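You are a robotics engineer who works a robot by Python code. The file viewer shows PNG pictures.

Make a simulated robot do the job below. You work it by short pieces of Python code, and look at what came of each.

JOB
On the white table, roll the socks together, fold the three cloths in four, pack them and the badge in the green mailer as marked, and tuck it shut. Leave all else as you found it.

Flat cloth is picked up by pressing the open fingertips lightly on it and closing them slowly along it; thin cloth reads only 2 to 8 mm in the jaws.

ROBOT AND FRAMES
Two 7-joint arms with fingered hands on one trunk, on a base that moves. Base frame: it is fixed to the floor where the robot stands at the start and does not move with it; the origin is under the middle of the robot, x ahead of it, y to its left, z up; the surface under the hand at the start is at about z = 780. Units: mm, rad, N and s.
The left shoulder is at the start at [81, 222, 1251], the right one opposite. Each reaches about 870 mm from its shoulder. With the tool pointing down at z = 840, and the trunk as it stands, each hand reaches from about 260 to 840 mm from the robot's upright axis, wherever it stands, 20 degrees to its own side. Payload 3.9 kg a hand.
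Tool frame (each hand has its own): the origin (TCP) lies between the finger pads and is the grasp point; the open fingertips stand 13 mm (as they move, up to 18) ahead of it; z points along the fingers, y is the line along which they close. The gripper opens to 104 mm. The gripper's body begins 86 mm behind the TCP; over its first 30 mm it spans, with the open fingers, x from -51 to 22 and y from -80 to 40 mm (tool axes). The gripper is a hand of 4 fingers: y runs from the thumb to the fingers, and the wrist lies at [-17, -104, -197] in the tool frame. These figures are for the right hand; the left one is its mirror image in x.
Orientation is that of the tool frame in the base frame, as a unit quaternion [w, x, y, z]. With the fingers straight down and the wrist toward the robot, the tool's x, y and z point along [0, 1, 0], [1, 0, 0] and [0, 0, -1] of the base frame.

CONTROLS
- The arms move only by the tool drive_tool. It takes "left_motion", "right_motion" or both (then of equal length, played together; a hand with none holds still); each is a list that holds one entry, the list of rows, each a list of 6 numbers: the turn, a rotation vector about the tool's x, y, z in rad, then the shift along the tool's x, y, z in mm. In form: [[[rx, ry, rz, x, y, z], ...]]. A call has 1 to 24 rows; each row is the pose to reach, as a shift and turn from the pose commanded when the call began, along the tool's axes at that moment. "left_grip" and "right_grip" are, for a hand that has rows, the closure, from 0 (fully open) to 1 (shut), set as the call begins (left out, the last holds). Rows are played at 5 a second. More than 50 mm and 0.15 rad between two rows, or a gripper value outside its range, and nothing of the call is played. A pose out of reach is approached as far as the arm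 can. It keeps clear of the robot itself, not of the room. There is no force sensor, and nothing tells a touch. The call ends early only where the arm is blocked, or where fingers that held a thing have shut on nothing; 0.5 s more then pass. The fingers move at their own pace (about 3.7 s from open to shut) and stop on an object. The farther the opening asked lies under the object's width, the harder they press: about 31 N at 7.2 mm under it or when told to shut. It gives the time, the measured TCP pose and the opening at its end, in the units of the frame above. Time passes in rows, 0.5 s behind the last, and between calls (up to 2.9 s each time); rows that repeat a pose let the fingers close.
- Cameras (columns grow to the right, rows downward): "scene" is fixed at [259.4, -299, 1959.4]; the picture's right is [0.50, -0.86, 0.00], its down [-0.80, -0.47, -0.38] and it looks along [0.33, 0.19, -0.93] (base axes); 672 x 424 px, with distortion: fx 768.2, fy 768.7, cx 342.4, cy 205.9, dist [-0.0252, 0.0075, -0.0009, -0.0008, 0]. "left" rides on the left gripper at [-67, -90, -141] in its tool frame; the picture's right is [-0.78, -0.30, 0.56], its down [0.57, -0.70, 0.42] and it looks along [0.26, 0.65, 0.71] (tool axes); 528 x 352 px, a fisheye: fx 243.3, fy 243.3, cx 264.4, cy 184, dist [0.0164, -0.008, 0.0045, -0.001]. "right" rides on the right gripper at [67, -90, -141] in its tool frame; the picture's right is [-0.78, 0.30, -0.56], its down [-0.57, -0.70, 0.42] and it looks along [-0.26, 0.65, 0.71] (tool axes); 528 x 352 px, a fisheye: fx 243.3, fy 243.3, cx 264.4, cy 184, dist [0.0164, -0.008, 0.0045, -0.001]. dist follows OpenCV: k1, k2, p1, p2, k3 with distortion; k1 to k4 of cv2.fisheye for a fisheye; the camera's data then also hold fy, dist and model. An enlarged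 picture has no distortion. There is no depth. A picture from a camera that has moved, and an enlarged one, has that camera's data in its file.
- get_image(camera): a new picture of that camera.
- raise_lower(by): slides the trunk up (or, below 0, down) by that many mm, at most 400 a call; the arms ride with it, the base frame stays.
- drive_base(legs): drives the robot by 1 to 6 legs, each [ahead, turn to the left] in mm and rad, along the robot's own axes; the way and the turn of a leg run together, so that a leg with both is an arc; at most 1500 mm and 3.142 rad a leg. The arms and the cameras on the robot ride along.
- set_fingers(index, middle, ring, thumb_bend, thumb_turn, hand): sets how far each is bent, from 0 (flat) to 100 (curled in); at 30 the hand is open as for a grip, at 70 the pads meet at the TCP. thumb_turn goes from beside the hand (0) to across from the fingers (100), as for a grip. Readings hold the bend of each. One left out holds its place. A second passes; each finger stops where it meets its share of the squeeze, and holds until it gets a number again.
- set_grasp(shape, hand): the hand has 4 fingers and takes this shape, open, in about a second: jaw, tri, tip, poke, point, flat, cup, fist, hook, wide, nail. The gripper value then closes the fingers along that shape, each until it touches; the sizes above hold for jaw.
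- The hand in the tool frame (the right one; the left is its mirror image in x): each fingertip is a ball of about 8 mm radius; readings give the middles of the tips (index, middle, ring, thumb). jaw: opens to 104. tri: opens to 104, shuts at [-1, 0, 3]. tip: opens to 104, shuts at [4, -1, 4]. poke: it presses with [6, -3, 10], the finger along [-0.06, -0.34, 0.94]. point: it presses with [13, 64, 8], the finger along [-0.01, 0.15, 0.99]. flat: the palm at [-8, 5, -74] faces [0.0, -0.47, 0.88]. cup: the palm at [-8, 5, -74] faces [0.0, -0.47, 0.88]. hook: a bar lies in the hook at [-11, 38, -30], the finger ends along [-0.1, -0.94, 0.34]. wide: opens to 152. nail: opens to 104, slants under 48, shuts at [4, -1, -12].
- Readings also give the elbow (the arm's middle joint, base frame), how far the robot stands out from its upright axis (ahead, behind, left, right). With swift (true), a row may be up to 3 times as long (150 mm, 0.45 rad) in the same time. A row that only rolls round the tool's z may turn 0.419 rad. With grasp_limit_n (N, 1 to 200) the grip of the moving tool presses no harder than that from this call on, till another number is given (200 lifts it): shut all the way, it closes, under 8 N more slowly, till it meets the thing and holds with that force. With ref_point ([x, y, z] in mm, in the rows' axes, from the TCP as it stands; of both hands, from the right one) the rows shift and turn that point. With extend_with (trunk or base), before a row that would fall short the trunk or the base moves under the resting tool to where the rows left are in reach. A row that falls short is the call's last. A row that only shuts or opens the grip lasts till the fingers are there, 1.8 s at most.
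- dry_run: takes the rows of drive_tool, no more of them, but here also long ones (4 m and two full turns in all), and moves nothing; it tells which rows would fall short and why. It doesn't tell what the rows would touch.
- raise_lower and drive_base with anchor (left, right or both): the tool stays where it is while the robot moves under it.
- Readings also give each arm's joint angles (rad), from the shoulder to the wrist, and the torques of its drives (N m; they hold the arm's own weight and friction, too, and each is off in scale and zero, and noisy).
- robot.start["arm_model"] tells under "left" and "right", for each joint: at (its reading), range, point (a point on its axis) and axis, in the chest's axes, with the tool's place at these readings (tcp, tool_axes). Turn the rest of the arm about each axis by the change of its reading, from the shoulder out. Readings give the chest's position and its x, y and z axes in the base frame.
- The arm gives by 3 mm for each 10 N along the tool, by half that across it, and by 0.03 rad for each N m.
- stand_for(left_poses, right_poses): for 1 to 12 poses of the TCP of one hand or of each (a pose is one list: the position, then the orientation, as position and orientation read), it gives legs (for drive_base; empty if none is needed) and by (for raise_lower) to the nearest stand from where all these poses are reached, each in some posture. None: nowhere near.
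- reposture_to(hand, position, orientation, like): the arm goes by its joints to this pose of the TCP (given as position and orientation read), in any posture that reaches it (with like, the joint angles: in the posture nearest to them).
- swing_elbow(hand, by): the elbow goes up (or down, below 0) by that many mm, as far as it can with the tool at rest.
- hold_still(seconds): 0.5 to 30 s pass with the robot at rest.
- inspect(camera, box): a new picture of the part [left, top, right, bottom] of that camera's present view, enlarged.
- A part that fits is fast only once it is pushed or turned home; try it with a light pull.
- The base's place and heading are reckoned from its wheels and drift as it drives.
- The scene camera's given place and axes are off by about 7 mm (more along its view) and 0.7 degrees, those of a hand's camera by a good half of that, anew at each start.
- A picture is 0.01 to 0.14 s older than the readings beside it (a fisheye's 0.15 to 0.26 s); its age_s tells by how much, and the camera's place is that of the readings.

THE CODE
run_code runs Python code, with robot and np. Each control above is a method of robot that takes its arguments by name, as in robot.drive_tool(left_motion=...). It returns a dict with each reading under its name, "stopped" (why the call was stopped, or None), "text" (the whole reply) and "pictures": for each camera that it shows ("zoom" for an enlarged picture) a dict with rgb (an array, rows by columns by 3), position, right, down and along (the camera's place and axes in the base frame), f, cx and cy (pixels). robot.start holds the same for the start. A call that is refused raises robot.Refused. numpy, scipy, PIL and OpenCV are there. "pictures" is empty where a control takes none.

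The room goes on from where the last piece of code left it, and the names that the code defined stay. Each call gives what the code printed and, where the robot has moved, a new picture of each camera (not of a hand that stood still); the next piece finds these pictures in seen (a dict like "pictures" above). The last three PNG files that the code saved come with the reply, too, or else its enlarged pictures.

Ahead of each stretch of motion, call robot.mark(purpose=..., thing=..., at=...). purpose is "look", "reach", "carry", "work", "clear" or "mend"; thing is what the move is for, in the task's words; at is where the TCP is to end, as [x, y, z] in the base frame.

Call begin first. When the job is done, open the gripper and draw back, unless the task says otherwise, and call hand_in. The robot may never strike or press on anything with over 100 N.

Request:
begin()

```text
The code runs in /workdir/runs/start0.
clock: 0.0
left_position: [597.5, 107.7, 1001.3]
left_orientation: [-0.002, 0.705, 0.71, -0.004]
left_gripper_width: 103.7
left_shape: jaw
left_bend: [30.0, 30.0, 30.0, 30.0, 98.0]
left_fingertips: [[-11.9, 59.5, 3.7], [10.7, 60.0, 3.8], [34.9, 60.2, 0.5], [0.0, -60.2, 0.8]]
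left_joint angles: [0.569, 0.501, -0.588, 1.932, 0.311, -1.6, 0.838]
left_joint torques: [13.17, 2.19, 7.31, 5.71, -1.18, 0.4, 0.06]
left_elbow: [255.9, 329.0, 1045.1]
right_position: [424.4, -276.8, 917.2]
right_orientation: [0.001, 0.708, 0.706, -0.004]
right_gripper_width: 103.7
right_shape: jaw
right_bend: [30.0, 30.0, 30.0, 30.0, 98.0]
right_fingertips: [[12.3, 59.1, 3.5], [-10.3, 60.4, 3.9], [-35.2, 59.8, 0.6], [-0.4, -59.9, 0.3]]
right_joint angles: [-0.271, -0.056, -0.038, 2.386, -0.016, -1.487, -0.077]
right_joint torques: [4.8, 0.78, -0.71, 8.56, -0.68, 0.67, 0.01]
right_elbow: [21.1, -204.8, 962.0]
trunk travel left (down, up): [-700.0, 240.0]
robot x, y, heading: [0.6, 0.8, -0.001]
stands out: [670.0, 240.0, 400.0, 330.0]
chest position: [0.0, -0.0, 1247.7]
chest axes: [[1.0, 0.0, -0.0001], [0.0, 1.0, 0.0], [0.0001, 0.0, 1.0]]
at 0 s; pictures: scene, right, left
```

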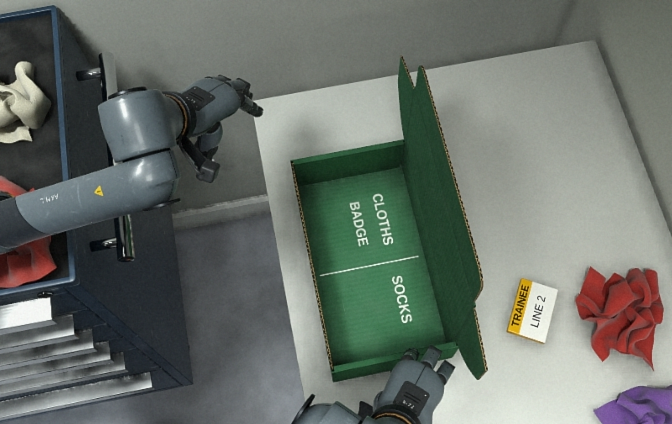

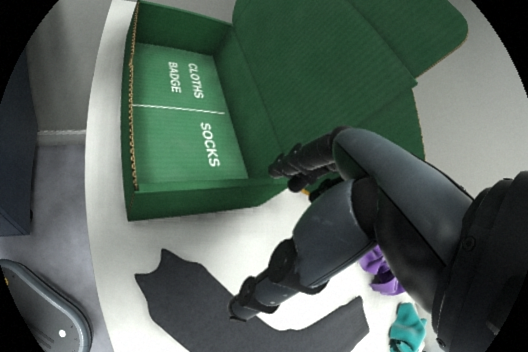

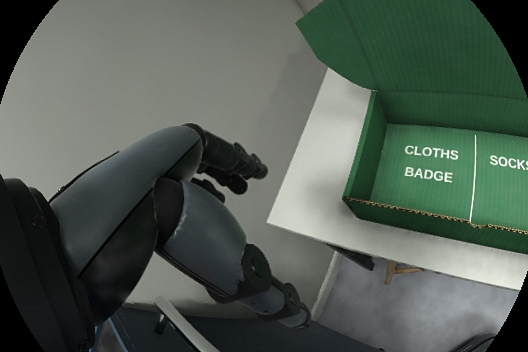

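```python
import numpy as np, cv2, json
from PIL import Image
s=robot.start
print(s.keys())
for k,v in s['pictures'].items():
    print(k,{a:(b if a!='rgb' else b.shape) for a,b in v.items()})
print(json.dumps(s['arm_model'],default=str)[:4000])
print([a for a in dir(robot) if not a.startswith('_')])
for k,v in s['pictures'].items():
    Image.fromarray(v['rgb']).resize((v['rgb'].shape[1]*2,v['rgb'].shape[0]*2),Image.LANCZOS).save(f'{k}0.png')
```

```text
dict_keys(['stopped', 'text', 'clock', 'left_position', 'left_orientation', 'left_gripper_width', 'left_shape', 'left_bend', 'left_fingertips', 'left_joint angles', 'left_joint torques', 'left_elbow', 'right_position', 'right_orientation', 'right_gripper_width', 'right_shape', 'right_bend', 'right_fingertips', 'right_joint angles', 'right_joint torques', 'right_elbow', 'trunk travel left (down, up)', 'robot x, y, heading', 'stands out', 'chest position', 'chest axes', 'pictures', 'arm_model'])
scene {'position': array([ 259.4, -299. , 1959.4]), 'right': array([ 0.504 , -0.8637,  0.    ]), 'down': array([-0.799 , -0.4662, -0.3797]), 'along': array([ 0.328 ,  0.1914, -0.9251]), 'f': 768.2, 'cx': 342.4, 'cy': 205.9, 'fy': 768.7, 'dist': array([-0.0252,  0.0075, -0.0009, -0.0008,  0.    ]), 'model': 'radial', 'age_s': 0.103, 'rgb': (424, 672, 3)}
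right {'position': array([ 334.8, -208.3, 1057.6]), 'right': array([ 0.2952, -0.7734,  0.5609]), 'down': array([-0.7045, -0.5728, -0.4191]), 'along': array([ 0.6454, -0.2715, -0.714 ]), 'f': 243.3, 'cx': 264.4, 'cy': 184.0, 'fy': 243.3, 'dist': array([ 0.0164, -0.008 ,  0.0045, -0.001 ]), 'model': 'fisheye', 'age_s': 0.221, 'rgb': (352, 528, 3)}
left {'position': array([ 508.8,   40.6, 1142.9]), 'right': array([-0.2959, -0.7788, -0.5531]), 'down': array([-0.7078,  0.5675, -0.4206]), 'along': array([ 0.6414,  0.2671, -0.7192]), 'f': 243.3, 'cx': 264.4, 'cy': 184.0, 'fy': 243.3, 'dist': array([ 0.0164, -0.008 ,  0.0045, -0.001 ]), 'model': 'fisheye', 'age_s': 0.23, 'rgb': (352, 528, 3)}
{"left": {"at": [0.5695, 0.50161, -0.58887, 1.93278, 0.3098, -1.60099, 0.83758], "range": [[-1.15192, 2.96706], [-0.40143, 2.56563], [-2.56563, 2.56563], [0.03491, 2.51327], [-2.86234, 2.86234], [-2.00713, 2.00713], [-3.00197, 3.00197]], "point": [[69.8, 153.5, 0.1], [80.9, 222.1, 3.2], [126.7, 259.8, -60.1], [256.3, 329.3, -202.3], [336.2, 254.3, -174.4], [494.1, 124.7, -48.9], [526.9, 124.8, -93.0]], "axis": [[0.0, -0.9553, -0.2955], [0.8421, -0.1593, 0.5152], [-0.5283, -0.4352, 0.729], [-0.3779, -0.6484, -0.6609], [-0.5239, 0.7383, -0.4247], [-0.5927, -0.6741, -0.4408], [-0.5957, -0.0014, 0.8032]], "slides": [false, false, false, false, false, false, false], "tcp": [597.1, 108.0, -246.2], "tool_axes": [[-0.0061, 1.0, -0.0028], [1.0, 0.0061, -0.0077], [-0.0077, -0.0028, -1.0]]}, "right": {"at": [-0.27105, -0.0555, -0.03822, 2.38656, -0.01606, -1.48772, -0.07697], "range": [[-1.15192, 2.96706], [-0.40143, 2.56563], [-2.56563, 2.56563], [0.03491, 2.51327], [-2.86234, 2.86234], [-2.00713, 2.00713], [-3.00197, 3.00197]], "point": [[69.8, -153.5, 0.1], [64.3, -222.8, 0.8], [42.6, -217.1, -83.0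], [20.6, -205.1, -286.0], [128.6, -212.9, -253.5], [320.4, -291.9, -133.3], [353.4, -292.3, -177.3]], "axis": [[0.0, -0.9553, 0.2955], [-0.9635, 0.0791, 0.2557], [-0.2509, 0.0655, -0.9658], [-0.0562, -0.997, -0.053], [0.845, -0.0758, 0.5293], [-0.0648, -0.9971, -0.0394], [0.5991, -0.0073, -0.8006]], "slides": [false, false, false, false, false, false, false], "tcp": [424.3, -276.7, -330.3], "tool_axes": [[0.0032, 1.0, -0.0067], [1.0, -0.0032, -0.0033], [-0.0034, -0.0067, -1.0]]}}
['Refused', 'start']
at 0 s; pictures: scene0.png, right0.png, left0.png
```

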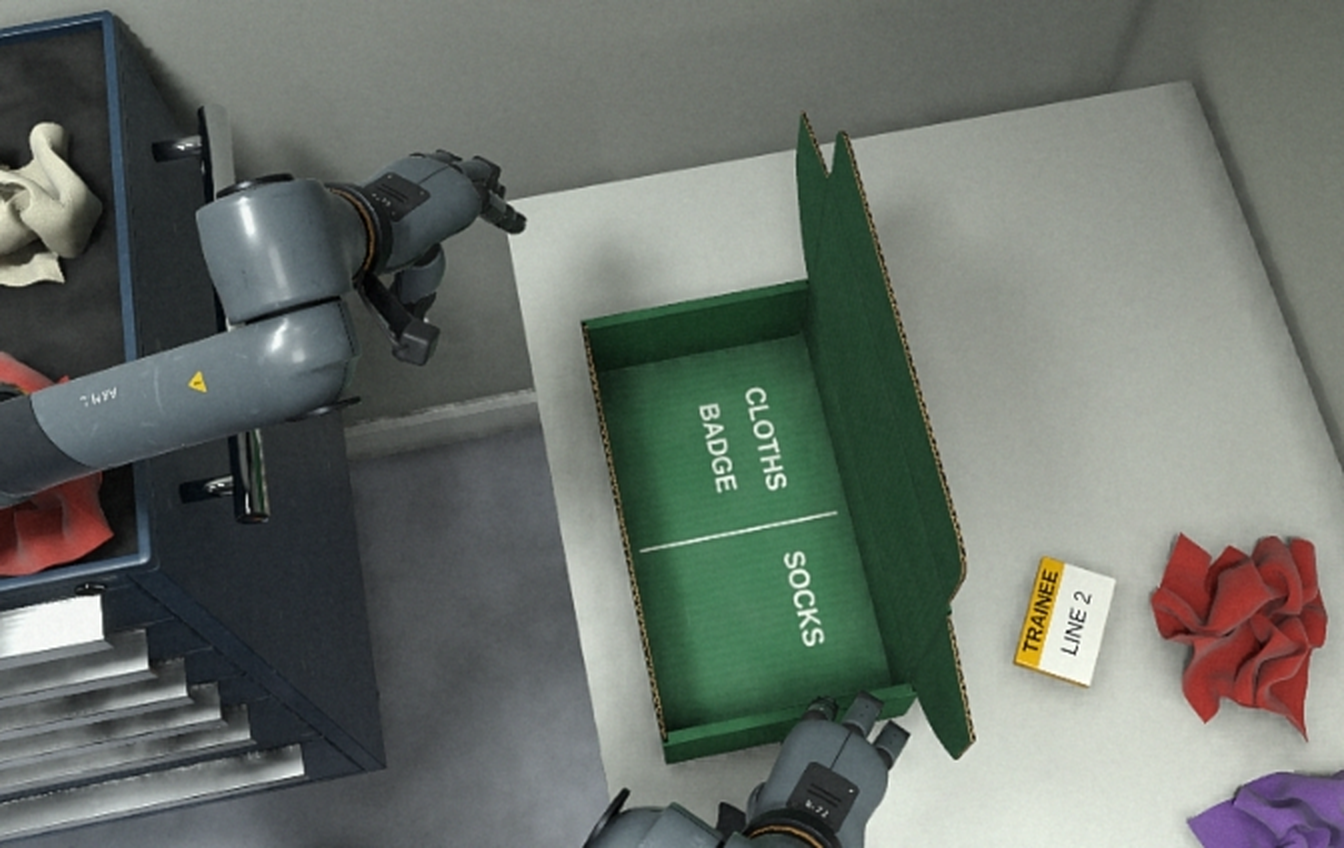

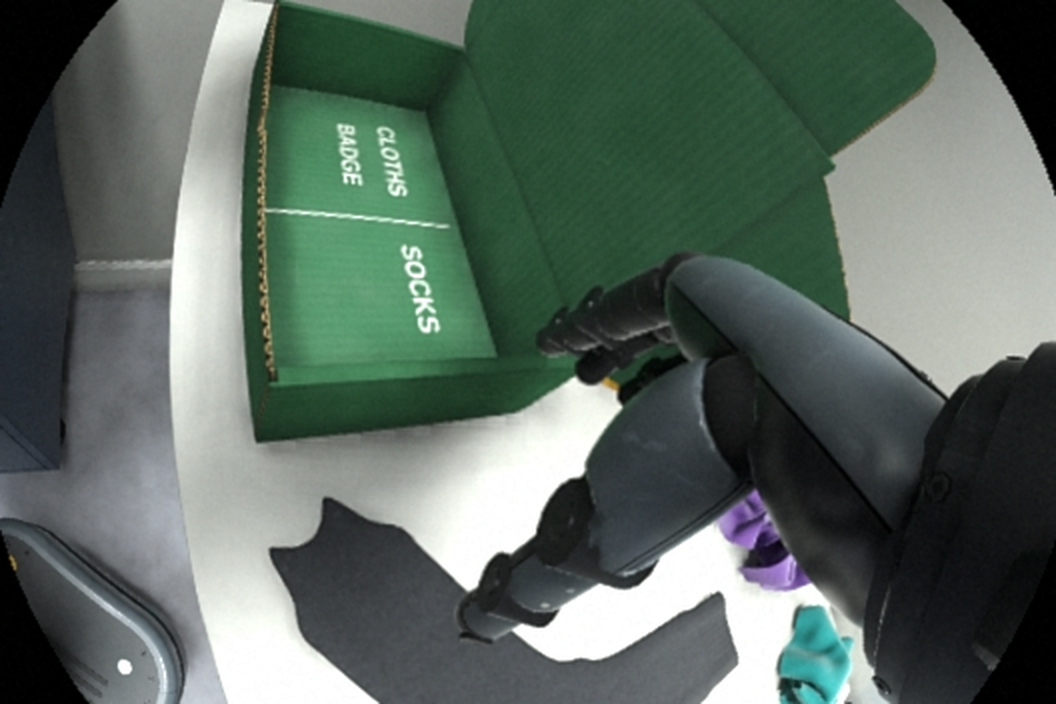

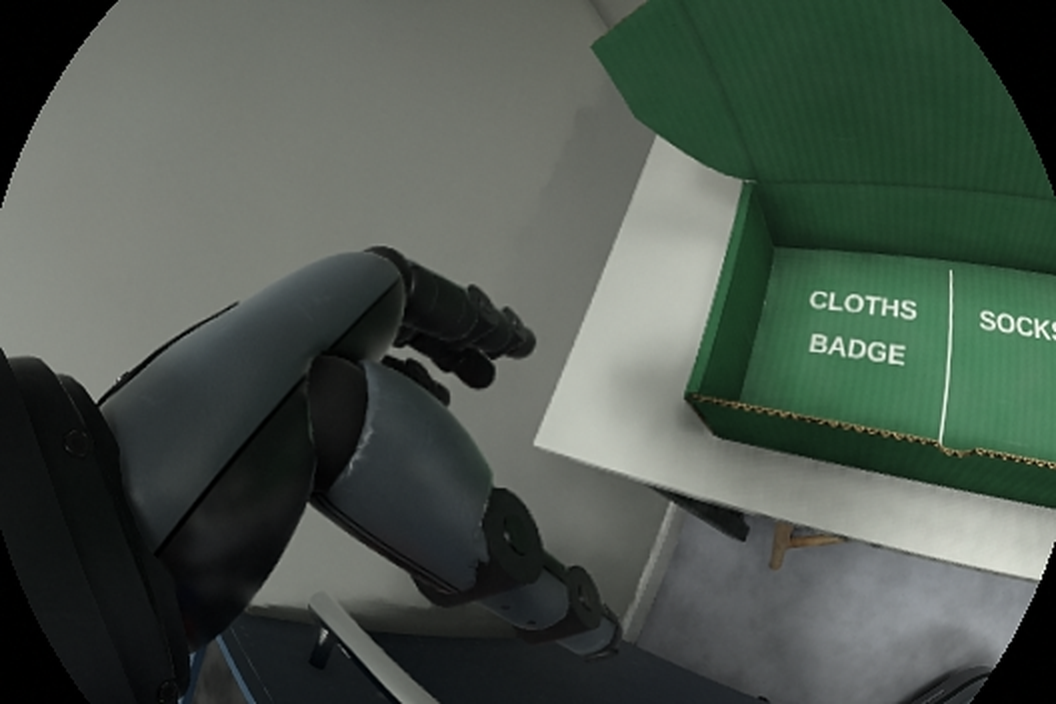

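```python
from scipy.spatial.transform import Rotation as Rot, Slerp
np.set_printoptions(precision=1,suppress=True,linewidth=150)
def camR(c): return np.array([c['right'],c['down'],c['along']],float).T
def ray(c,uv):
    uv=np.asarray(uv,float).reshape(-1,1,2)
    K=np.array([[c['f'],0,c['cx']],[0,c.get('fy',c['f']),c['cy']],[0,0,1]])
    m=c.get('model')
    if m=='fisheye':
        xy=(uv[:,0,:]-[c['cx'],c['cy']])/[c['f'],c.get('fy',c['f'])]
        rd=np.linalg.norm(xy,axis=1); th=rd.copy(); k=c['dist']
        for i in range(20):
            th=rd/(1+k[0]*th**2+k[1]*th**4+k[2]*th**6+k[3]*th**8)
        d=np.c_[xy/np.maximum(rd,1e-9)[:,None]*np.sin(th)[:,None],np.cos(th)]
    else:
        D=np.array(c['dist'],float) if m=='radial' else np.zeros(5)
        xy=cv2.undistortPoints(uv,K,D)[:,0,:]
        d=np.c_[xy,np.ones(len(xy))]
    d=d@camR(c).T
    return d/np.linalg.norm(d,axis=1)[:,None]
def hit(c,uv,z=780):
    d=ray(c,uv); p=np.array(c['position'],float)
    t=(z-p[2])/d[:,2]
    r=p+d*t[:,None]
    return r[0] if np.ndim(uv)==1 else r
def proj(c,P):
    P=np.asarray(P,float); one=P.ndim==1
    q=(P.reshape(-1,3)-np.array(c['position']))@camR(c)
    m=c.get('model'); fy=c.get('fy',c['f'])
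    if m=='fisheye':
        r=np.linalg.norm(q[:,:2],axis=1); th=np.arctan2(r,q[:,2]); k=c['dist']
        rd=th*(1+k[0]*th**2+k[1]*th**4+k[2]*th**6+k[3]*th**8)
        xy=q[:,:2]/np.maximum(r,1e-9)[:,None]*rd[:,None]
        xy[th>1.6]=1e4
    else:
        xy=q[:,:2]/q[:,2:3]
        if m=='radial':
            k1,k2,p1,p2,k3=c['dist']; x,y=xy.T; r2=x*x+y*y; g=1+k1*r2+k2*r2**2+k3*r2**3
            xy=np.c_[x*g+2*p1*x*y+p2*(r2+2*x*x),y*g+p1*(r2+2*y*y)+2*p2*x*y]
        xy[q[:,2]<=0]=1e4
    uv=xy*[c['f'],fy]+[c['cx'],c['cy']]
    return uv[0] if one else uv
def tri(obs):
    A=np.zeros((3,3));b=np.zeros(3);L=[]
    for c,uv in obs:
        d=ray(c,uv)[0];p=np.array(c['position'],float);M=np.eye(3)-np.outer(d,d);A+=M;b+=M@p;L.append((M,p))
    x=np.linalg.solve(A,b)
    return x,[round(float(np.linalg.norm(M@(x-p))),1) for M,p in L]
S0=s['pictures']
sc,rc,lc=S0['scene'],S0['right'],S0['left']
print('table corners',hit(sc,[[504/2,200/2],[1190/2,80/2],[610/2,800/2],[1344/2,475/2]]))
print('table corner tri',tri([(lc,[535/2,444/2]),(sc,[504/2,201/2])]))
print('line front',tri([(sc,[641/2,551/2]),(rc,[262/2,211/2]),(lc,[943/2,443/2])]))
print('line back',tri([(sc,[836/2,513/2]),(rc,[448/2,227/2]),(lc,[950/2,270/2])]))
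print('box front left top',tri([(sc,[584/2,322/2]),(rc,[277/2,2/2]),(lc,[688/2,397/2])]))
print('box back left top',tri([(sc,[806/2,283/2]),(rc,[466/2,48/2]),(lc,[750/2,181/2])]))
print('box back left bottom',tri([(sc,[802/2,334/2]),(rc,[425/2,110/2]),(lc,[773/2,247/2])]))
print('box front right top',tri([(sc,[664/2,746/2]),(rc,[273/2,380/2])]))
print('box front right bot',tri([(sc,[668/2,763/2]),(rc,[257/2,441/2])]))
print('badge',hit(sc,[[1044/2,557/2],[1115/2,578/2],[1088/2,684/2],[1015/2,661/2]]))
print('red',hit(sc,[620,315]),'purple',hit(sc,[650,410]))
print('sock',hit(rc,[[325/2,497/2],[270/2,548/2],[720/2,594/2],[738/2,660/2]]),'teal',hit(rc,[815/2,660/2]),'purple',hit(rc,[770/2,550/2]))
```

```text
table corners [[ 771.2  183.8  780. ]
 [1193.3 -289.   780. ]
 [ 376.3 -165.6  780. ]
 [ 901.6 -550.5  780. ]]
table corner tri (array([811.7, 231.2, 685.4]), [8.7, 8.7])
line front (array([550.2, -83.8, 787.5]), [4.8, 3.5, 1.9])
line back (array([ 658.8, -198.8,  777.5]), [7.8, 5.6, 8.2])
box front left top (array([670.1,  45.2, 858.2]), [10.3, 4.4, 11.0])
box back left top (array([790.9, -94.9, 862.1]), [5.3, 5.7, 7.5])
box back left bottom (array([787.5, -96.2, 777.4]), [8.8, 7.1, 8.8])
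box front right top (array([ 418.1, -184.2,  867.5]), [4.8, 4.8])
box front right bot (array([ 424.8, -182.5,  759.1]), [4.9, 4.9])
badge [[ 714.  -366.7  780. ]
 [ 726.7 -423.2  780. ]
 [ 638.1 -440.3  780. ]
 [ 626.  -383.3  780. ]]
red [ 737.5 -526.3  780. ] purple [ 624.2 -622.5  780. ]
sock [[ 413.3 -229.8  780. ]
 [ 370.9 -217.3  780. ]
 [ 499.1 -581.2  780. ]
 [ 443.5 -627.1  780. ]] teal [ 479.8 -806.2  780. ] purple [ 581.6 -669.2  780. ]
at 0 s; pictures: none, as the robot has not moved
```

```python
def zoom(cam,box,name):
    r=robot.inspect(camera=cam,box=box)
    c=r['pictures']['zoom']; Image.fromarray(c['rgb']).save(name+'.png'); return c
z1=zoom('scene',[270,40,510,230],'z1')
z2=zoom('scene',[290,220,520,400],'z2')
z3=zoom('scene',[490,230,672,424],'z3')
print({a:(b if a!='rgb' else b.shape) for a,b in z1.items()})
```

```text
{'position': array([ 259.4, -299. , 1959.4]), 'right': array([ 0.5, -0.9,  0. ]), 'down': array([-0.8, -0.5, -0.4]), 'along': array([ 0.3,  0.2, -0.9]), 'f': 1705.0, 'cx': 229.7, 'cy': 368.6, 'age_s': 0.103, 'rgb': (422, 672, 3)}
at 0 s; pictures: z1.png, z2.png, z3.png
```

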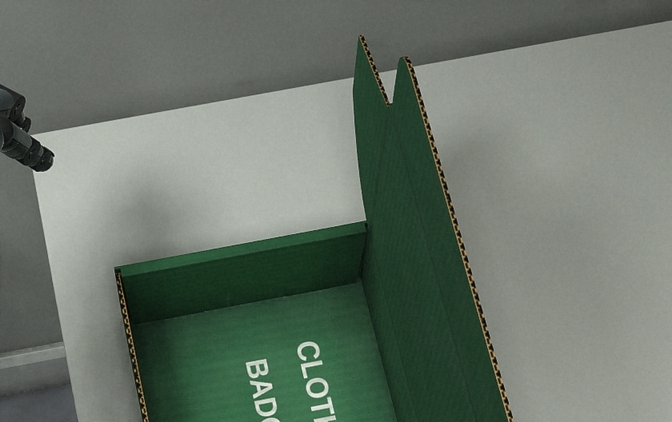

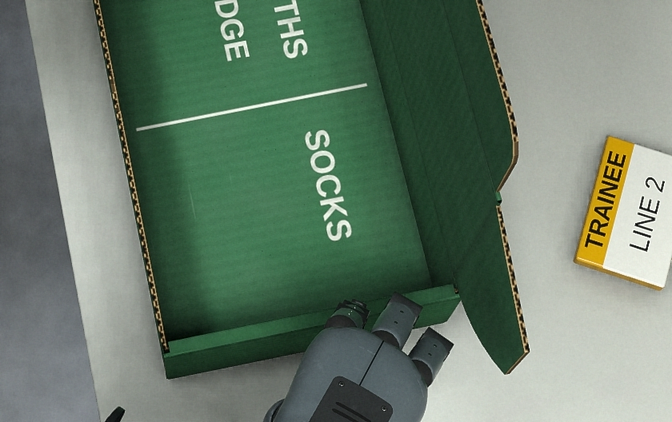

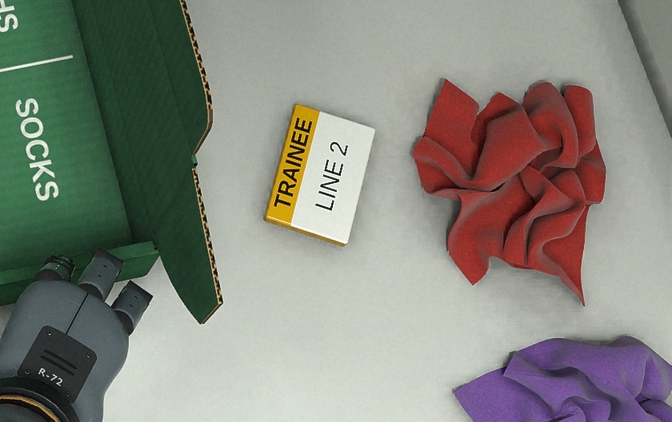

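```python
z4=zoom('right',[110,220,400,352],'z4')
z5=zoom('right',[220,0,500,200],'z5')
z6=zoom('right',[330,220,480,352],'z6')
```

```text
at 0 s; pictures: z4.png, z5.png, z6.png
```

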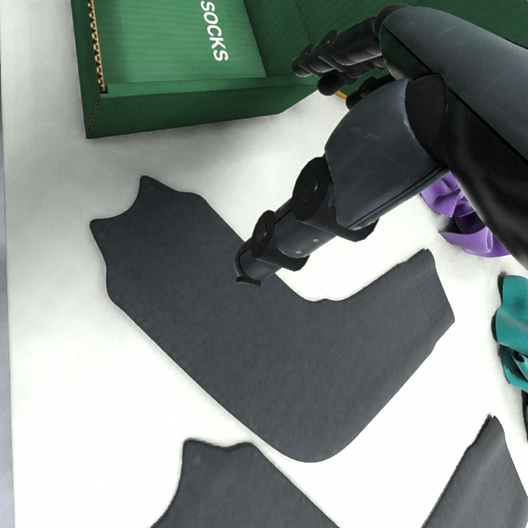

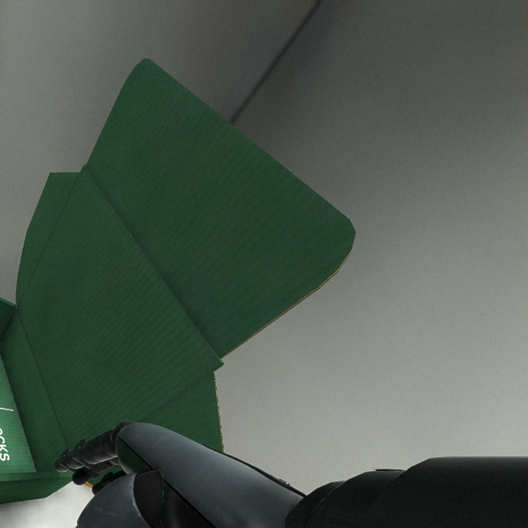

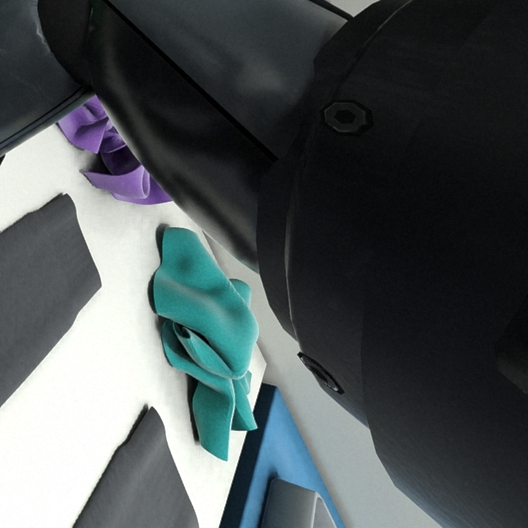

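```python
z7=zoom('left',[280,0,528,260],'z7')
# table frame: a = along the front edge (to the left), d = depth into the table
pf=hit(sc,[[510/2,240/2],[530/2,370/2],[570/2,600/2],[605/2,780/2]])
print(pf)
e=pf[0]-pf[-1]; e/=np.linalg.norm(e); print(e, np.degrees(np.arctan2(e[1],e[0]))-90)
TH=np.arctan2(e[1],e[0])-np.pi/2
def Rz(t): return np.array([[np.cos(t),-np.sin(t),0],[np.sin(t),np.cos(t),0],[0,0,1]])
RT=Rz(TH)   # table frame T: X into the table, Y to the left, Z up ; origin same as base
def T2B(p): return np.asarray(p,float)@RT.T
def B2T(p): return np.asarray(p,float)@RT
def topdown(c,X=(300,1050),Y=(-600,800),z=780,res=1.0,grid=50,name=None,lab=True):
    xs=np.arange(X[1],X[0],-res); ys=np.arange(Y[1],Y[0],-res)
    XX,YY=np.meshgrid(xs,ys,indexing='ij')
    P=T2B(np.c_[XX.ravel(),YY.ravel(),np.full(XX.size,z)])
    uv=proj(c,P).astype(np.float32).reshape(XX.shape+(2,))
    im=cv2.remap(np.ascontiguousarray(c['rgb']),uv[...,0],uv[...,1],cv2.INTER_CUBIC)
    if grid:
        ov=im.copy()
        for x in np.arange(np.ceil(X[0]/grid)*grid,X[1],grid):
            r=int(round((X[1]-x)/res)); cv2.line(ov,(0,r),(im.shape[1],r),(0,160,255),1)
        for y in np.arange(np.ceil(Y[0]/grid)*grid,Y[1],grid):
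            q=int(round((Y[1]-y)/res)); cv2.line(ov,(q,0),(q,im.shape[0]),(0,160,255),1)
        im=cv2.addWeighted(ov,0.3,im,0.7,0)
        for x in np.arange(np.ceil(X[0]/grid)*grid,X[1],grid):
            r=int(round((X[1]-x)/res)); cv2.putText(im,str(int(x)),(2,r-2),cv2.FONT_HERSHEY_SIMPLEX,0.4,(255,60,0),1)
        for y in np.arange(np.ceil(Y[0]/grid)*grid,Y[1],grid):
            q=int(round((Y[1]-y)/res)); cv2.putText(im,str(int(y)),(q+2,12),cv2.FONT_HERSHEY_SIMPLEX,0.4,(255,60,0),1)
    if name: Image.fromarray(im).save(name+'.png')
    return im
topdown(sc,X=(0,1100),Y=(-500,1100),res=1.25,grid=100,name='m1'); topdown(rc,X=(0,1100),Y=(-500,1100),res=1.25,grid=100,name='m2')
print(TH)
```

```text
[[ 740.3  157.7  780. ]
 [ 644.8   76.3  780. ]
 [ 493.   -57.6  780. ]
 [ 387.1 -154.6  780. ]]
[0.7 0.7 0. ] -48.52211964719149
-0.8468707478901207
at 0 s; pictures: z7.png, m1.png, m2.png
```

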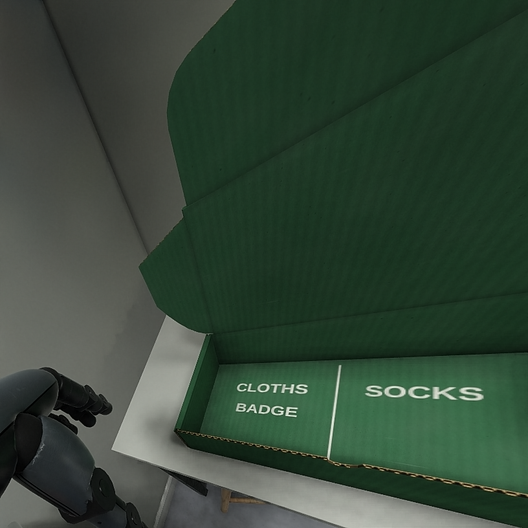

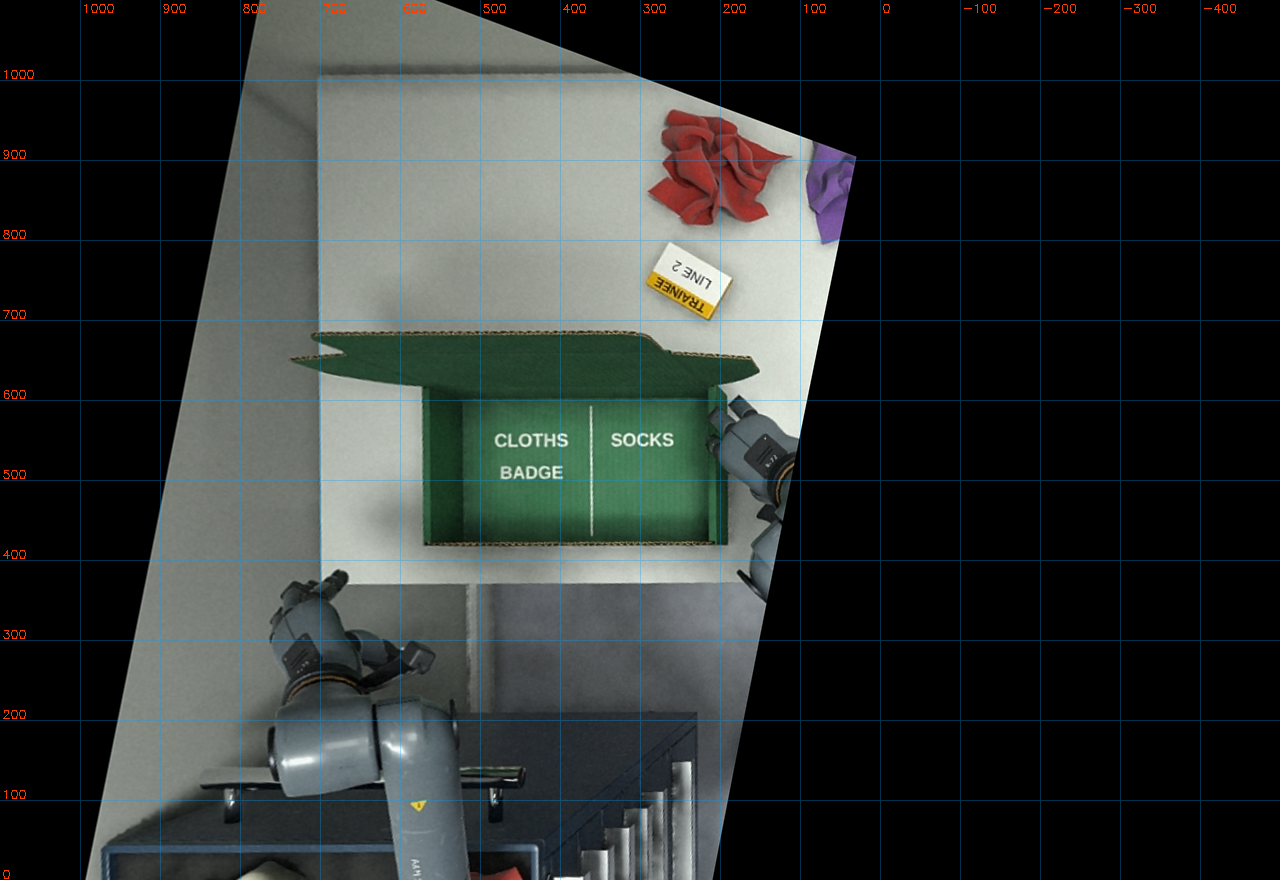

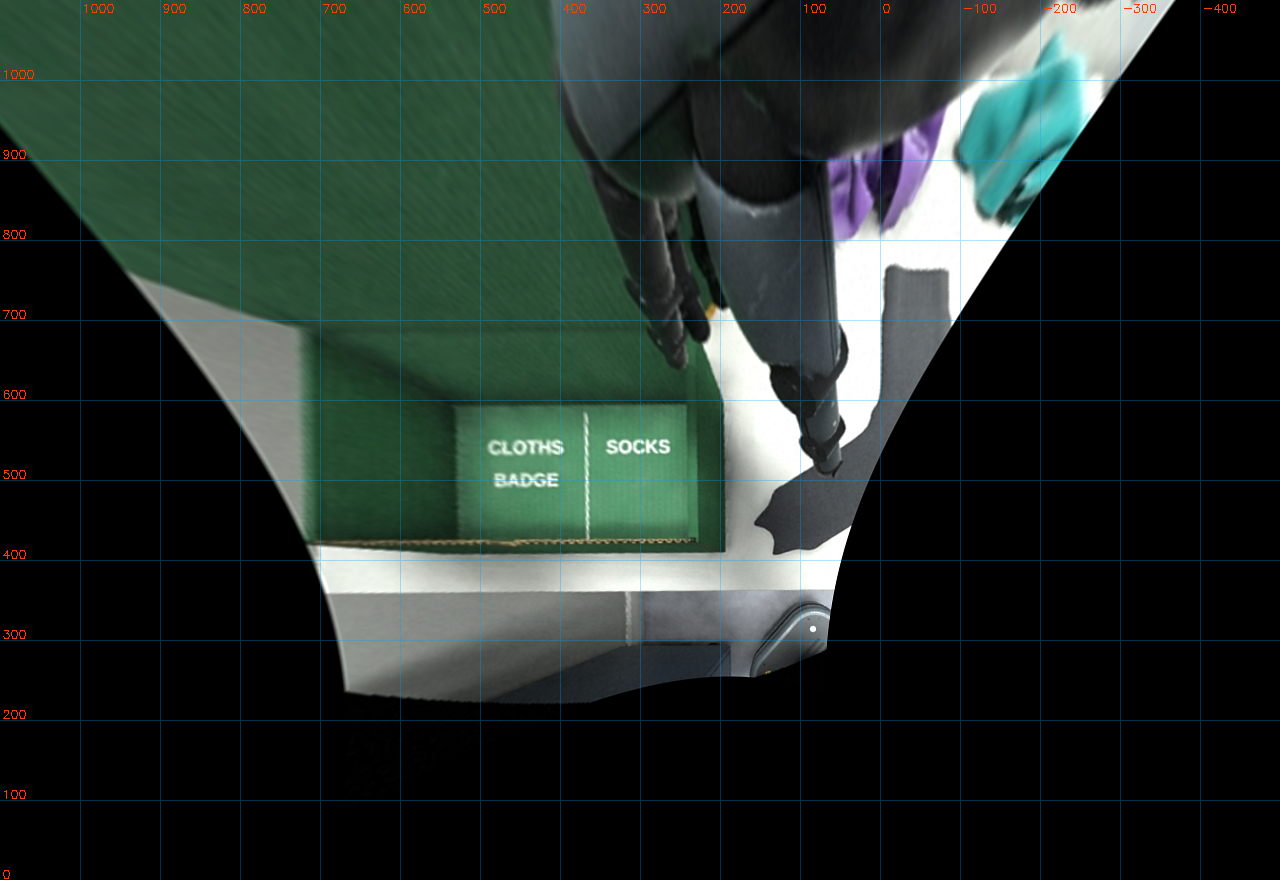

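```python
zs=[]
for b in ([180,250,480,352],[0,250,300,352],[260,330,460,352]):
    try:
        c=robot.inspect(camera='right',box=b)['pictures']['zoom']; zs.append(c); print(b,c['f'],c['cx'],c['cy'],c['along'],c['rgb'].shape)
    except Exception as e: print(e)
Image.fromarray(np.hstack([c['rgb'] for c in zs])).save('zz.png')
topdown(zs[0],X=(200,1100),Y=(-600,400),res=1,grid=100,name='m2')
topdown(zs[1],X=(-200,700),Y=(-600,600),res=1.2,grid=100,name='m3');
```

```text
[180, 250, 480, 352] 262.3 113.3 65.0 [ 0.6 -0.3 -0.7] (528, 528, 3)
[0, 250, 300, 352] 227.6 488.0 39.7 [ 0.6 -0.3 -0.7] (528, 528, 3)
[260, 330, 460, 352] 395.9 8.4 -93.8 [ 0.6 -0.3 -0.7] (528, 528, 3)
at 0 s; pictures: zz.png, m2.png, m3.png
```

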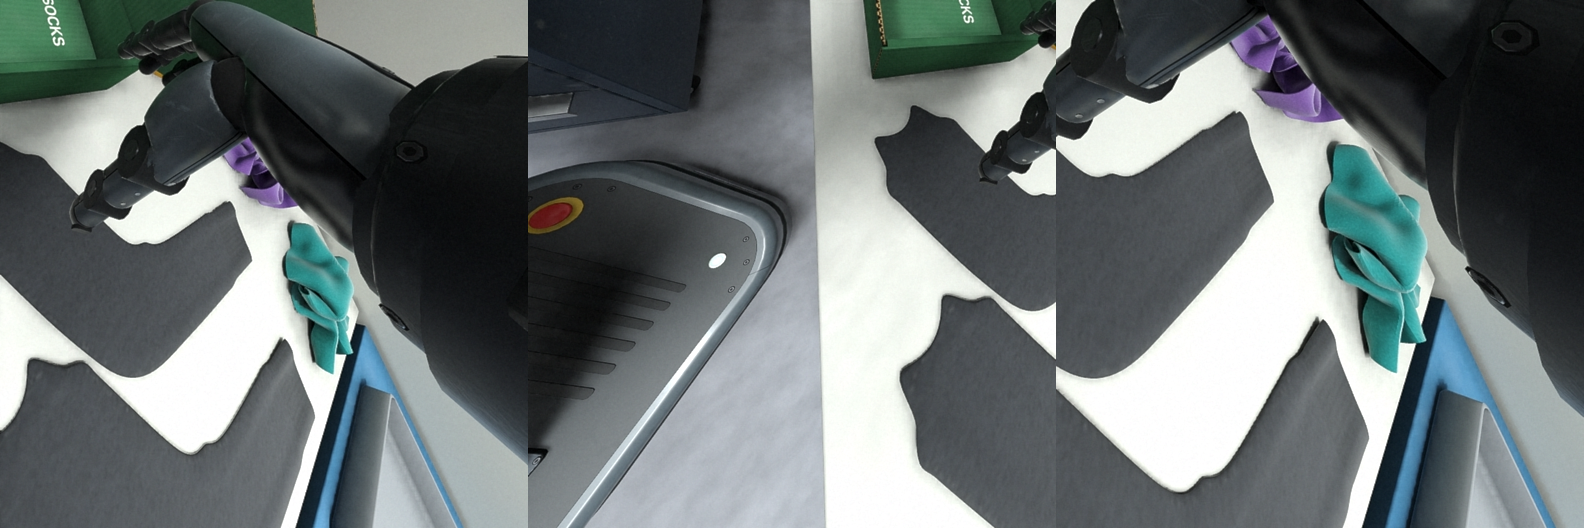

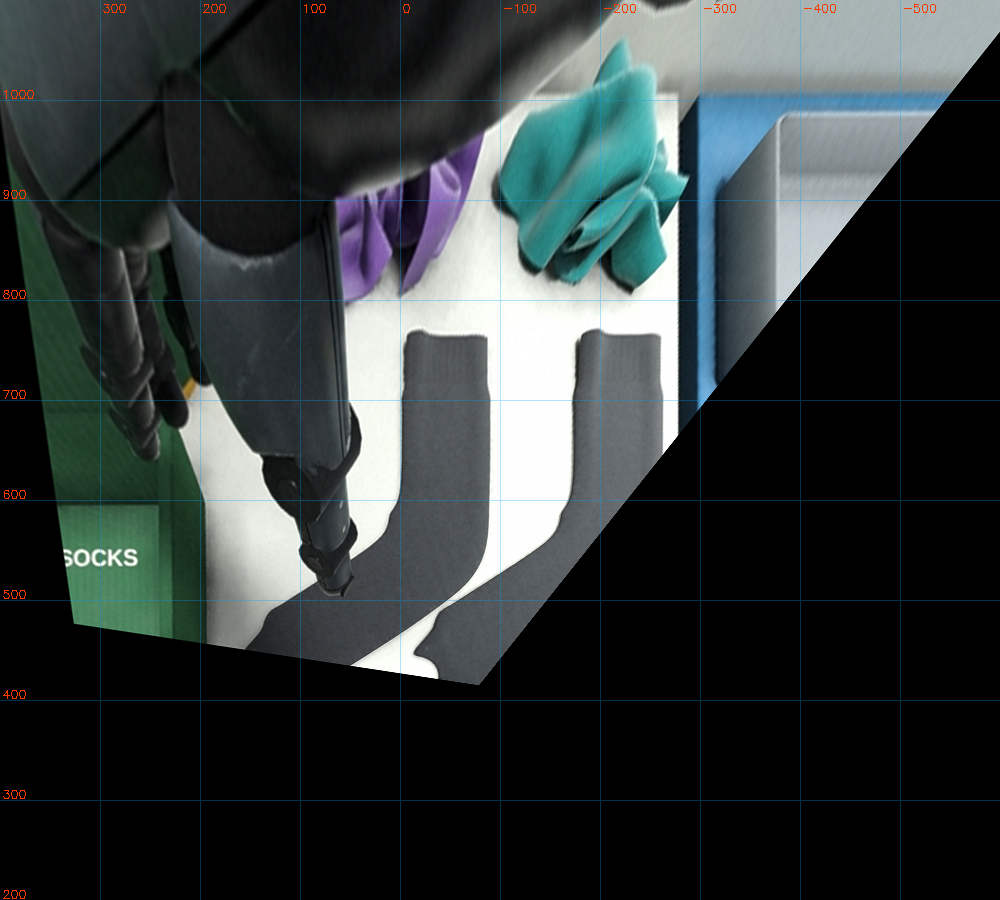

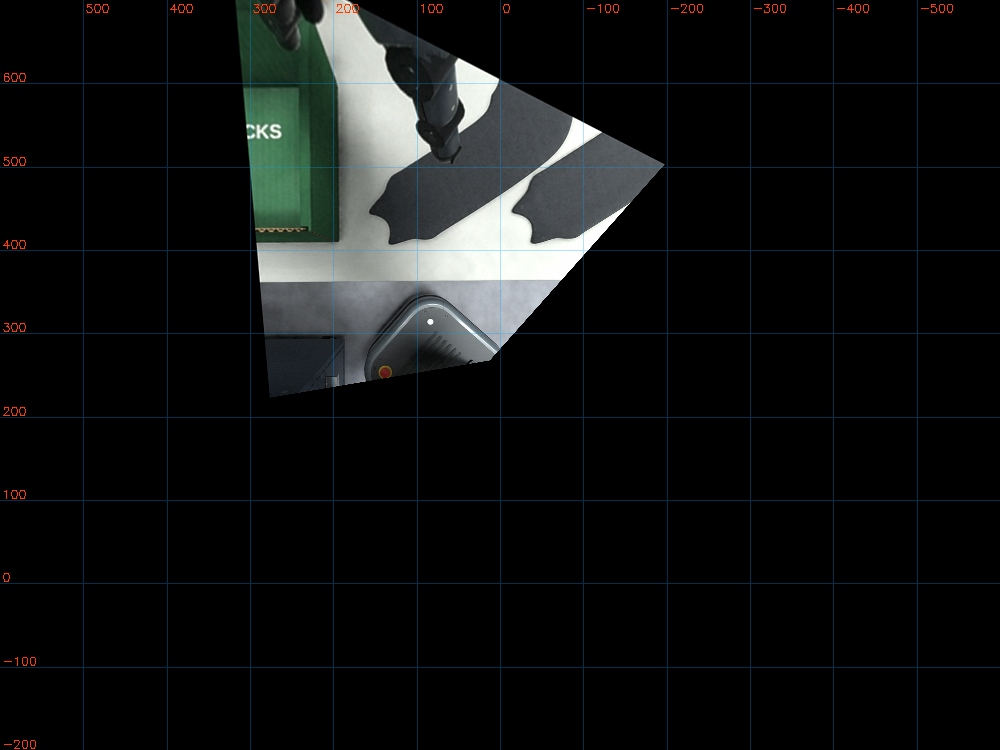

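```python
for z in (0,80,120): print('cab corner',z,B2T(hit(sc,[385/2,768/2],z)),B2T(hit(rc,[60/2,468/2],z)))
x,e_=tri([(sc,[385/2,768/2]),(rc,[60/2,468/2])]); print(B2T(x),e_)
for z in (800,900,1000): print('cab top',z,B2T(hit(sc,[[155/2,565/2],[110/2,12/2],[255/2,520/2],[213/2,105/2]],z)))
for z in (150,250,350): print('base',z,hit(zs[1],[[252,235],[200,178],[110,160],[0,178],[45,525]],z))
print('wall',B2T(hit(sc,[[350/2,455/2],[535/2,420/2]],0)))
za=robot.inspect(camera='left',box=[300,220,440,330])['pictures']['zoom']
zb=robot.inspect(camera='right',box=[0,300,120,352])['pictures']['zoom']
zc=robot.inspect(camera='left',box=[420,270,528,352])['pictures']['zoom']
Image.fromarray(np.hstack([c['rgb'] for c in (za,zb,zc)])).save('zz.png')
print(robot.stand_for(right_poses=[[*T2B([900,-180,790]),0,0.7071,0.7071,0]]))
```

```text
cab corner 0 [ 86.9 382.5   0. ] [ 59.8 397.6   0. ]
cab corner 80 [ 99.5 366.7  80. ] [ 83.9 376.   80. ]
cab corner 120 [105.9 358.9 120. ] [ 95.9 365.3 120. ]
[117.7 345.  193.2] [0.6, 0.6]
cab top 800 [[ 54.8 416.4 800. ]
 [ 48.5 953.8 800. ]
 [135.6 438.4 800. ]
 [133.7 834.3 800. ]]
cab top 900 [[ 84.3 380.2 900. ]
 [ 78.5 871.3 900. ]
 [158.  400.2 900. ]
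 [156.3 762.  900. ]]
cab top 1000 [[ 113.7  343.9 1000. ]
 [ 108.4  788.7 1000. ]
 [ 180.5  362.1 1000. ]
 [ 178.9  689.7 1000. ]]
base 150 [[ 189.4 -187.   150. ]
 [ 250.3  -14.1  150. ]
 [ 229.2  136.9  150. ]
 [ 161.1  225.9  150. ]
 [-146.5 -204.1  150. ]]
base 250 [[ 205.4 -189.3  250. ]
 [ 259.6  -35.5  250. ]
 [ 240.8   98.9  250. ]
 [ 180.2  178.   250. ]
 [ -93.4 -204.6  250. ]]
base 350 [[ 221.4 -191.7  350. ]
 [ 268.9  -56.9  350. ]
 [ 252.5   60.9  350. ]
 [ 199.4  130.2  350. ]
 [ -40.4 -205.   350. ]]
wall [[ 91.9 811.6   0. ]
 [347.7 813.4  -0. ]]
{'stopped': None, 'text': 'legs: [[0.0, -1.107], [167.7, 0.0], [0.0, 1.107]]\nby: -100.0', 'legs': [[0.0, -1.107], [167.7, 0.0], [0.0, 1.107]], 'by': -100.0, 'pictures': {}}
at 0 s; pictures: scene, zz.png
```

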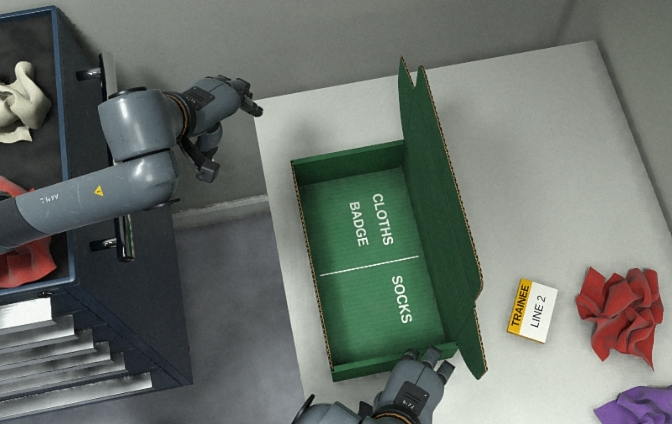

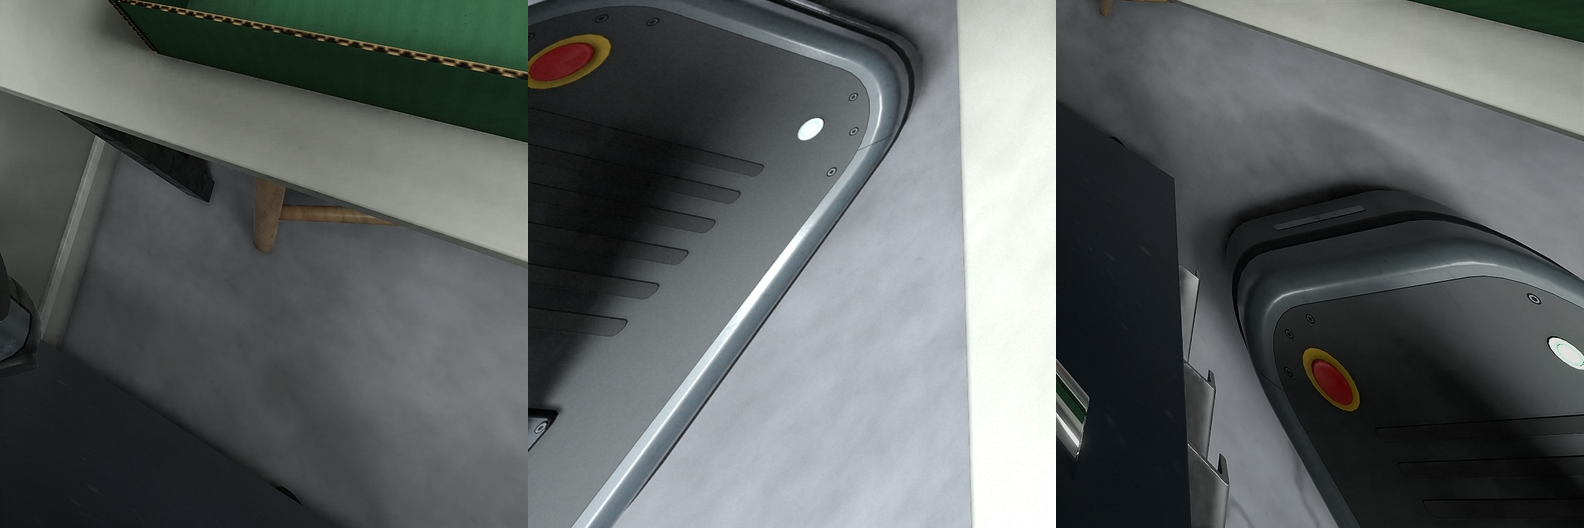

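```python
x,e_=tri([(sc,[385/2,768/2]),(rc,[60/2,468/2]),(zc,[118,178])]); print('cab bottom corner',B2T(x),e_)
x,e_=tri([(sc,[213/2,107/2]),(lc,[317/2,595/2])]); print('handle far end',B2T(x),e_)
x,e_=tri([(sc,[108/2,13/2]),(lc,[217/2,632/2])]); print('rim far corner',B2T(x),e_)
# lid corners
x,e_=tri([(z1,[361,36]),(z7,[139,267]),(z5,[50,173])]); print('left flap tip',B2T(x),e_)
x,e_=tri([(z1,[390,104]),(z7,[184,207]),(z5,[84,166])]); print('lid left top corner',B2T(x),e_)
x,e_=tri([(z2,[499,195]),(z5,[223,364])]); print('lid right top corner',B2T(x),e_)
x,e_=tri([(z1,[403,58]),(z5,[146,59])]); print('tuck left tip',B2T(x),e_)
x,e_=tri([(z2,[517,145]),(z5,[355,230])]); print('tuck right tip',B2T(x),e_)
zd=robot.inspect(camera='left',box=[60,280,260,352])['pictures']['zoom']
ze=robot.inspect(camera='right',box=[300,345,440,352])['pictures']['zoom']
zf=robot.inspect(camera='right',box=[150,345,330,352])['pictures']['zoom']
Image.fromarray(np.hstack([c['rgb'] for c in (zd,ze,zf)])).save('zz.png')
```

```text
cab bottom corner [106.  348.6 180.8] [9.5, 7.9, 17.2]
handle far end [151.1 751.4 904.7] [7.8, 7.8]
rim far corner [ 84.2 796.9 969.3] [20.0, 20.0]
left flap tip [ 595.9  599.8 1007.1] [8.2, 6.0, 6.2]
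lid left top corner [ 596.8  523.7 1042.7] [5.5, 2.9, 4.7]
lid right top corner [ 602.2  207.9 1045.4] [1.6, 1.6]
tuck left tip [ 595.3  504.  1122.7] [2.6, 2.6]
tuck right tip [ 596.8  218.9 1121.1] [8.4, 8.4]
at 0 s; pictures: zz.png
```

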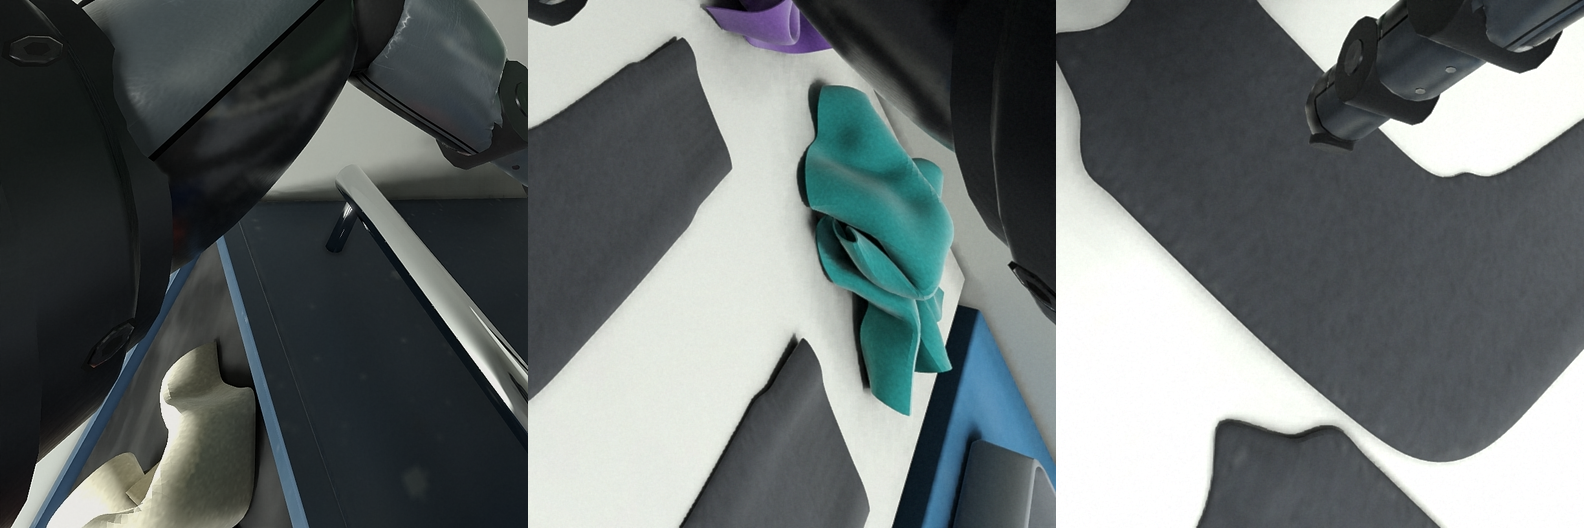

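```python
zg=robot.inspect(camera='right',box=[0,290,400,352])['pictures']['zoom']
zh=robot.inspect(camera='right',box=[40,345,240,352])['pictures']['zoom']
Image.fromarray(np.hstack([c['rgb'] for c in (zg,zh)])).save('zz.png')
a=topdown(zg,X=(-900,800),Y=(-1400,400),z=0,res=3,grid=200); b=topdown(zh,X=(-900,800),Y=(-1400,400),z=0,res=3,grid=200)
Image.fromarray(np.hstack([a,b])).save('m2.png')
AM=s['arm_model']
def fk_chest(h,q):
    m=AM[h]; R=np.eye(3); t=np.zeros(3); pts=[]; axs=[]
    for i in range(7):
        p=np.array(m['point'][i]); a=np.array(m['axis'][i]); a=a/np.linalg.norm(a)
        pw=R@p+t; aw=R@a; pts.append(pw); axs.append(aw)
        Ri=Rot.from_rotvec(aw*(q[i]-m['at'][i])).as_matrix()
        R=Ri@R; t=Ri@(t-pw)+pw
    return R@np.array(m['tcp'])+t, R@np.array(m['tool_axes']).T, np.array(pts), np.array(axs)
def ik_chest(h,p,R,q0,iters=60,null=0.0):
    m=AM[h]; rg=np.array(m['range']); q=np.array(q0,float)
    for it in range(iters):
        pc,Rc,pts,axs=fk_chest(h,q)
        e=np.r_[(p-pc)/300,Rot.from_matrix(R@Rc.T).as_rotvec()]
        if np.linalg.norm(e)<1e-3: break
        J=np.vstack([np.cross(axs,pc-pts).T/300,axs.T])
        free=np.ones(7,bool)
        for k in range(3):
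            Jf=J*free
            dq=Jf.T@np.linalg.solve(Jf@Jf.T+1e-3*np.eye(6),e)
            bad=((q>=rg[:,1]-0.031)&(dq>0))|((q<=rg[:,0]+0.031)&(dq<0))
            if not bad.any(): break
            free&=~bad
        dq*=min(1,0.3/max(np.abs(dq).max(),1e-9))
        q=np.clip(q+dq,rg[:,0]+0.03,rg[:,1]-0.03)
    pc,Rc,pts,axs=fk_chest(h,q)
    return q,np.linalg.norm(p-pc),np.linalg.norm(Rot.from_matrix(R@Rc.T).as_rotvec()),pts
print(fk_chest('left',s['left_joint angles'])[:2])
R0=np.array([[0,1,0],[1,0,0],[0,0,-1.]]).T
q=np.array(s['left_joint angles'])
for t in np.linspace(0,1,6):
    p=np.array([597,108,1001])*(1-t)+t*np.array([400,150,1120])-[0,0,1247.7]
    q,ep,er,pts=ik_chest('left',p,R0,q); print(np.round(q,2).tolist(),round(ep,1),B2T(pts[3]+[0,0,1247.7]))
```

```text
(array([ 597.2,  107.8, -246.5]), array([[-0.,  1., -0.],
       [ 1.,  0., -0.],
       [-0., -0., -1.]]))
[0.57, 0.51, -0.59, 1.94, 0.3, -1.59, 0.83] 0.0 [ -78.5  410.  1045. ]
[0.51, 0.54, -0.56, 2.11, 0.31, -1.7, 0.85] 0.0 [ -97.4  407.1 1040.1]
[0.46, 0.56, -0.52, 2.27, 0.33, -1.82, 0.86] 0.0 [-112.1  403.9 1036.5]
[0.43, 0.57, -0.48, 2.42, 0.35, -1.93, 0.88] 0.0 [-122.1  400.8 1033.9]
[0.47, 0.66, -0.46, 2.48, 0.49, -1.98, 0.95] 25.7 [-130.9  419.9 1053.1]
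[0.64, 0.86, -0.43, 2.48, 0.85, -1.98, 1.12] 59.5 [-141.3  464.5 1117.2]
at 0 s; pictures: zz.png, m2.png
```

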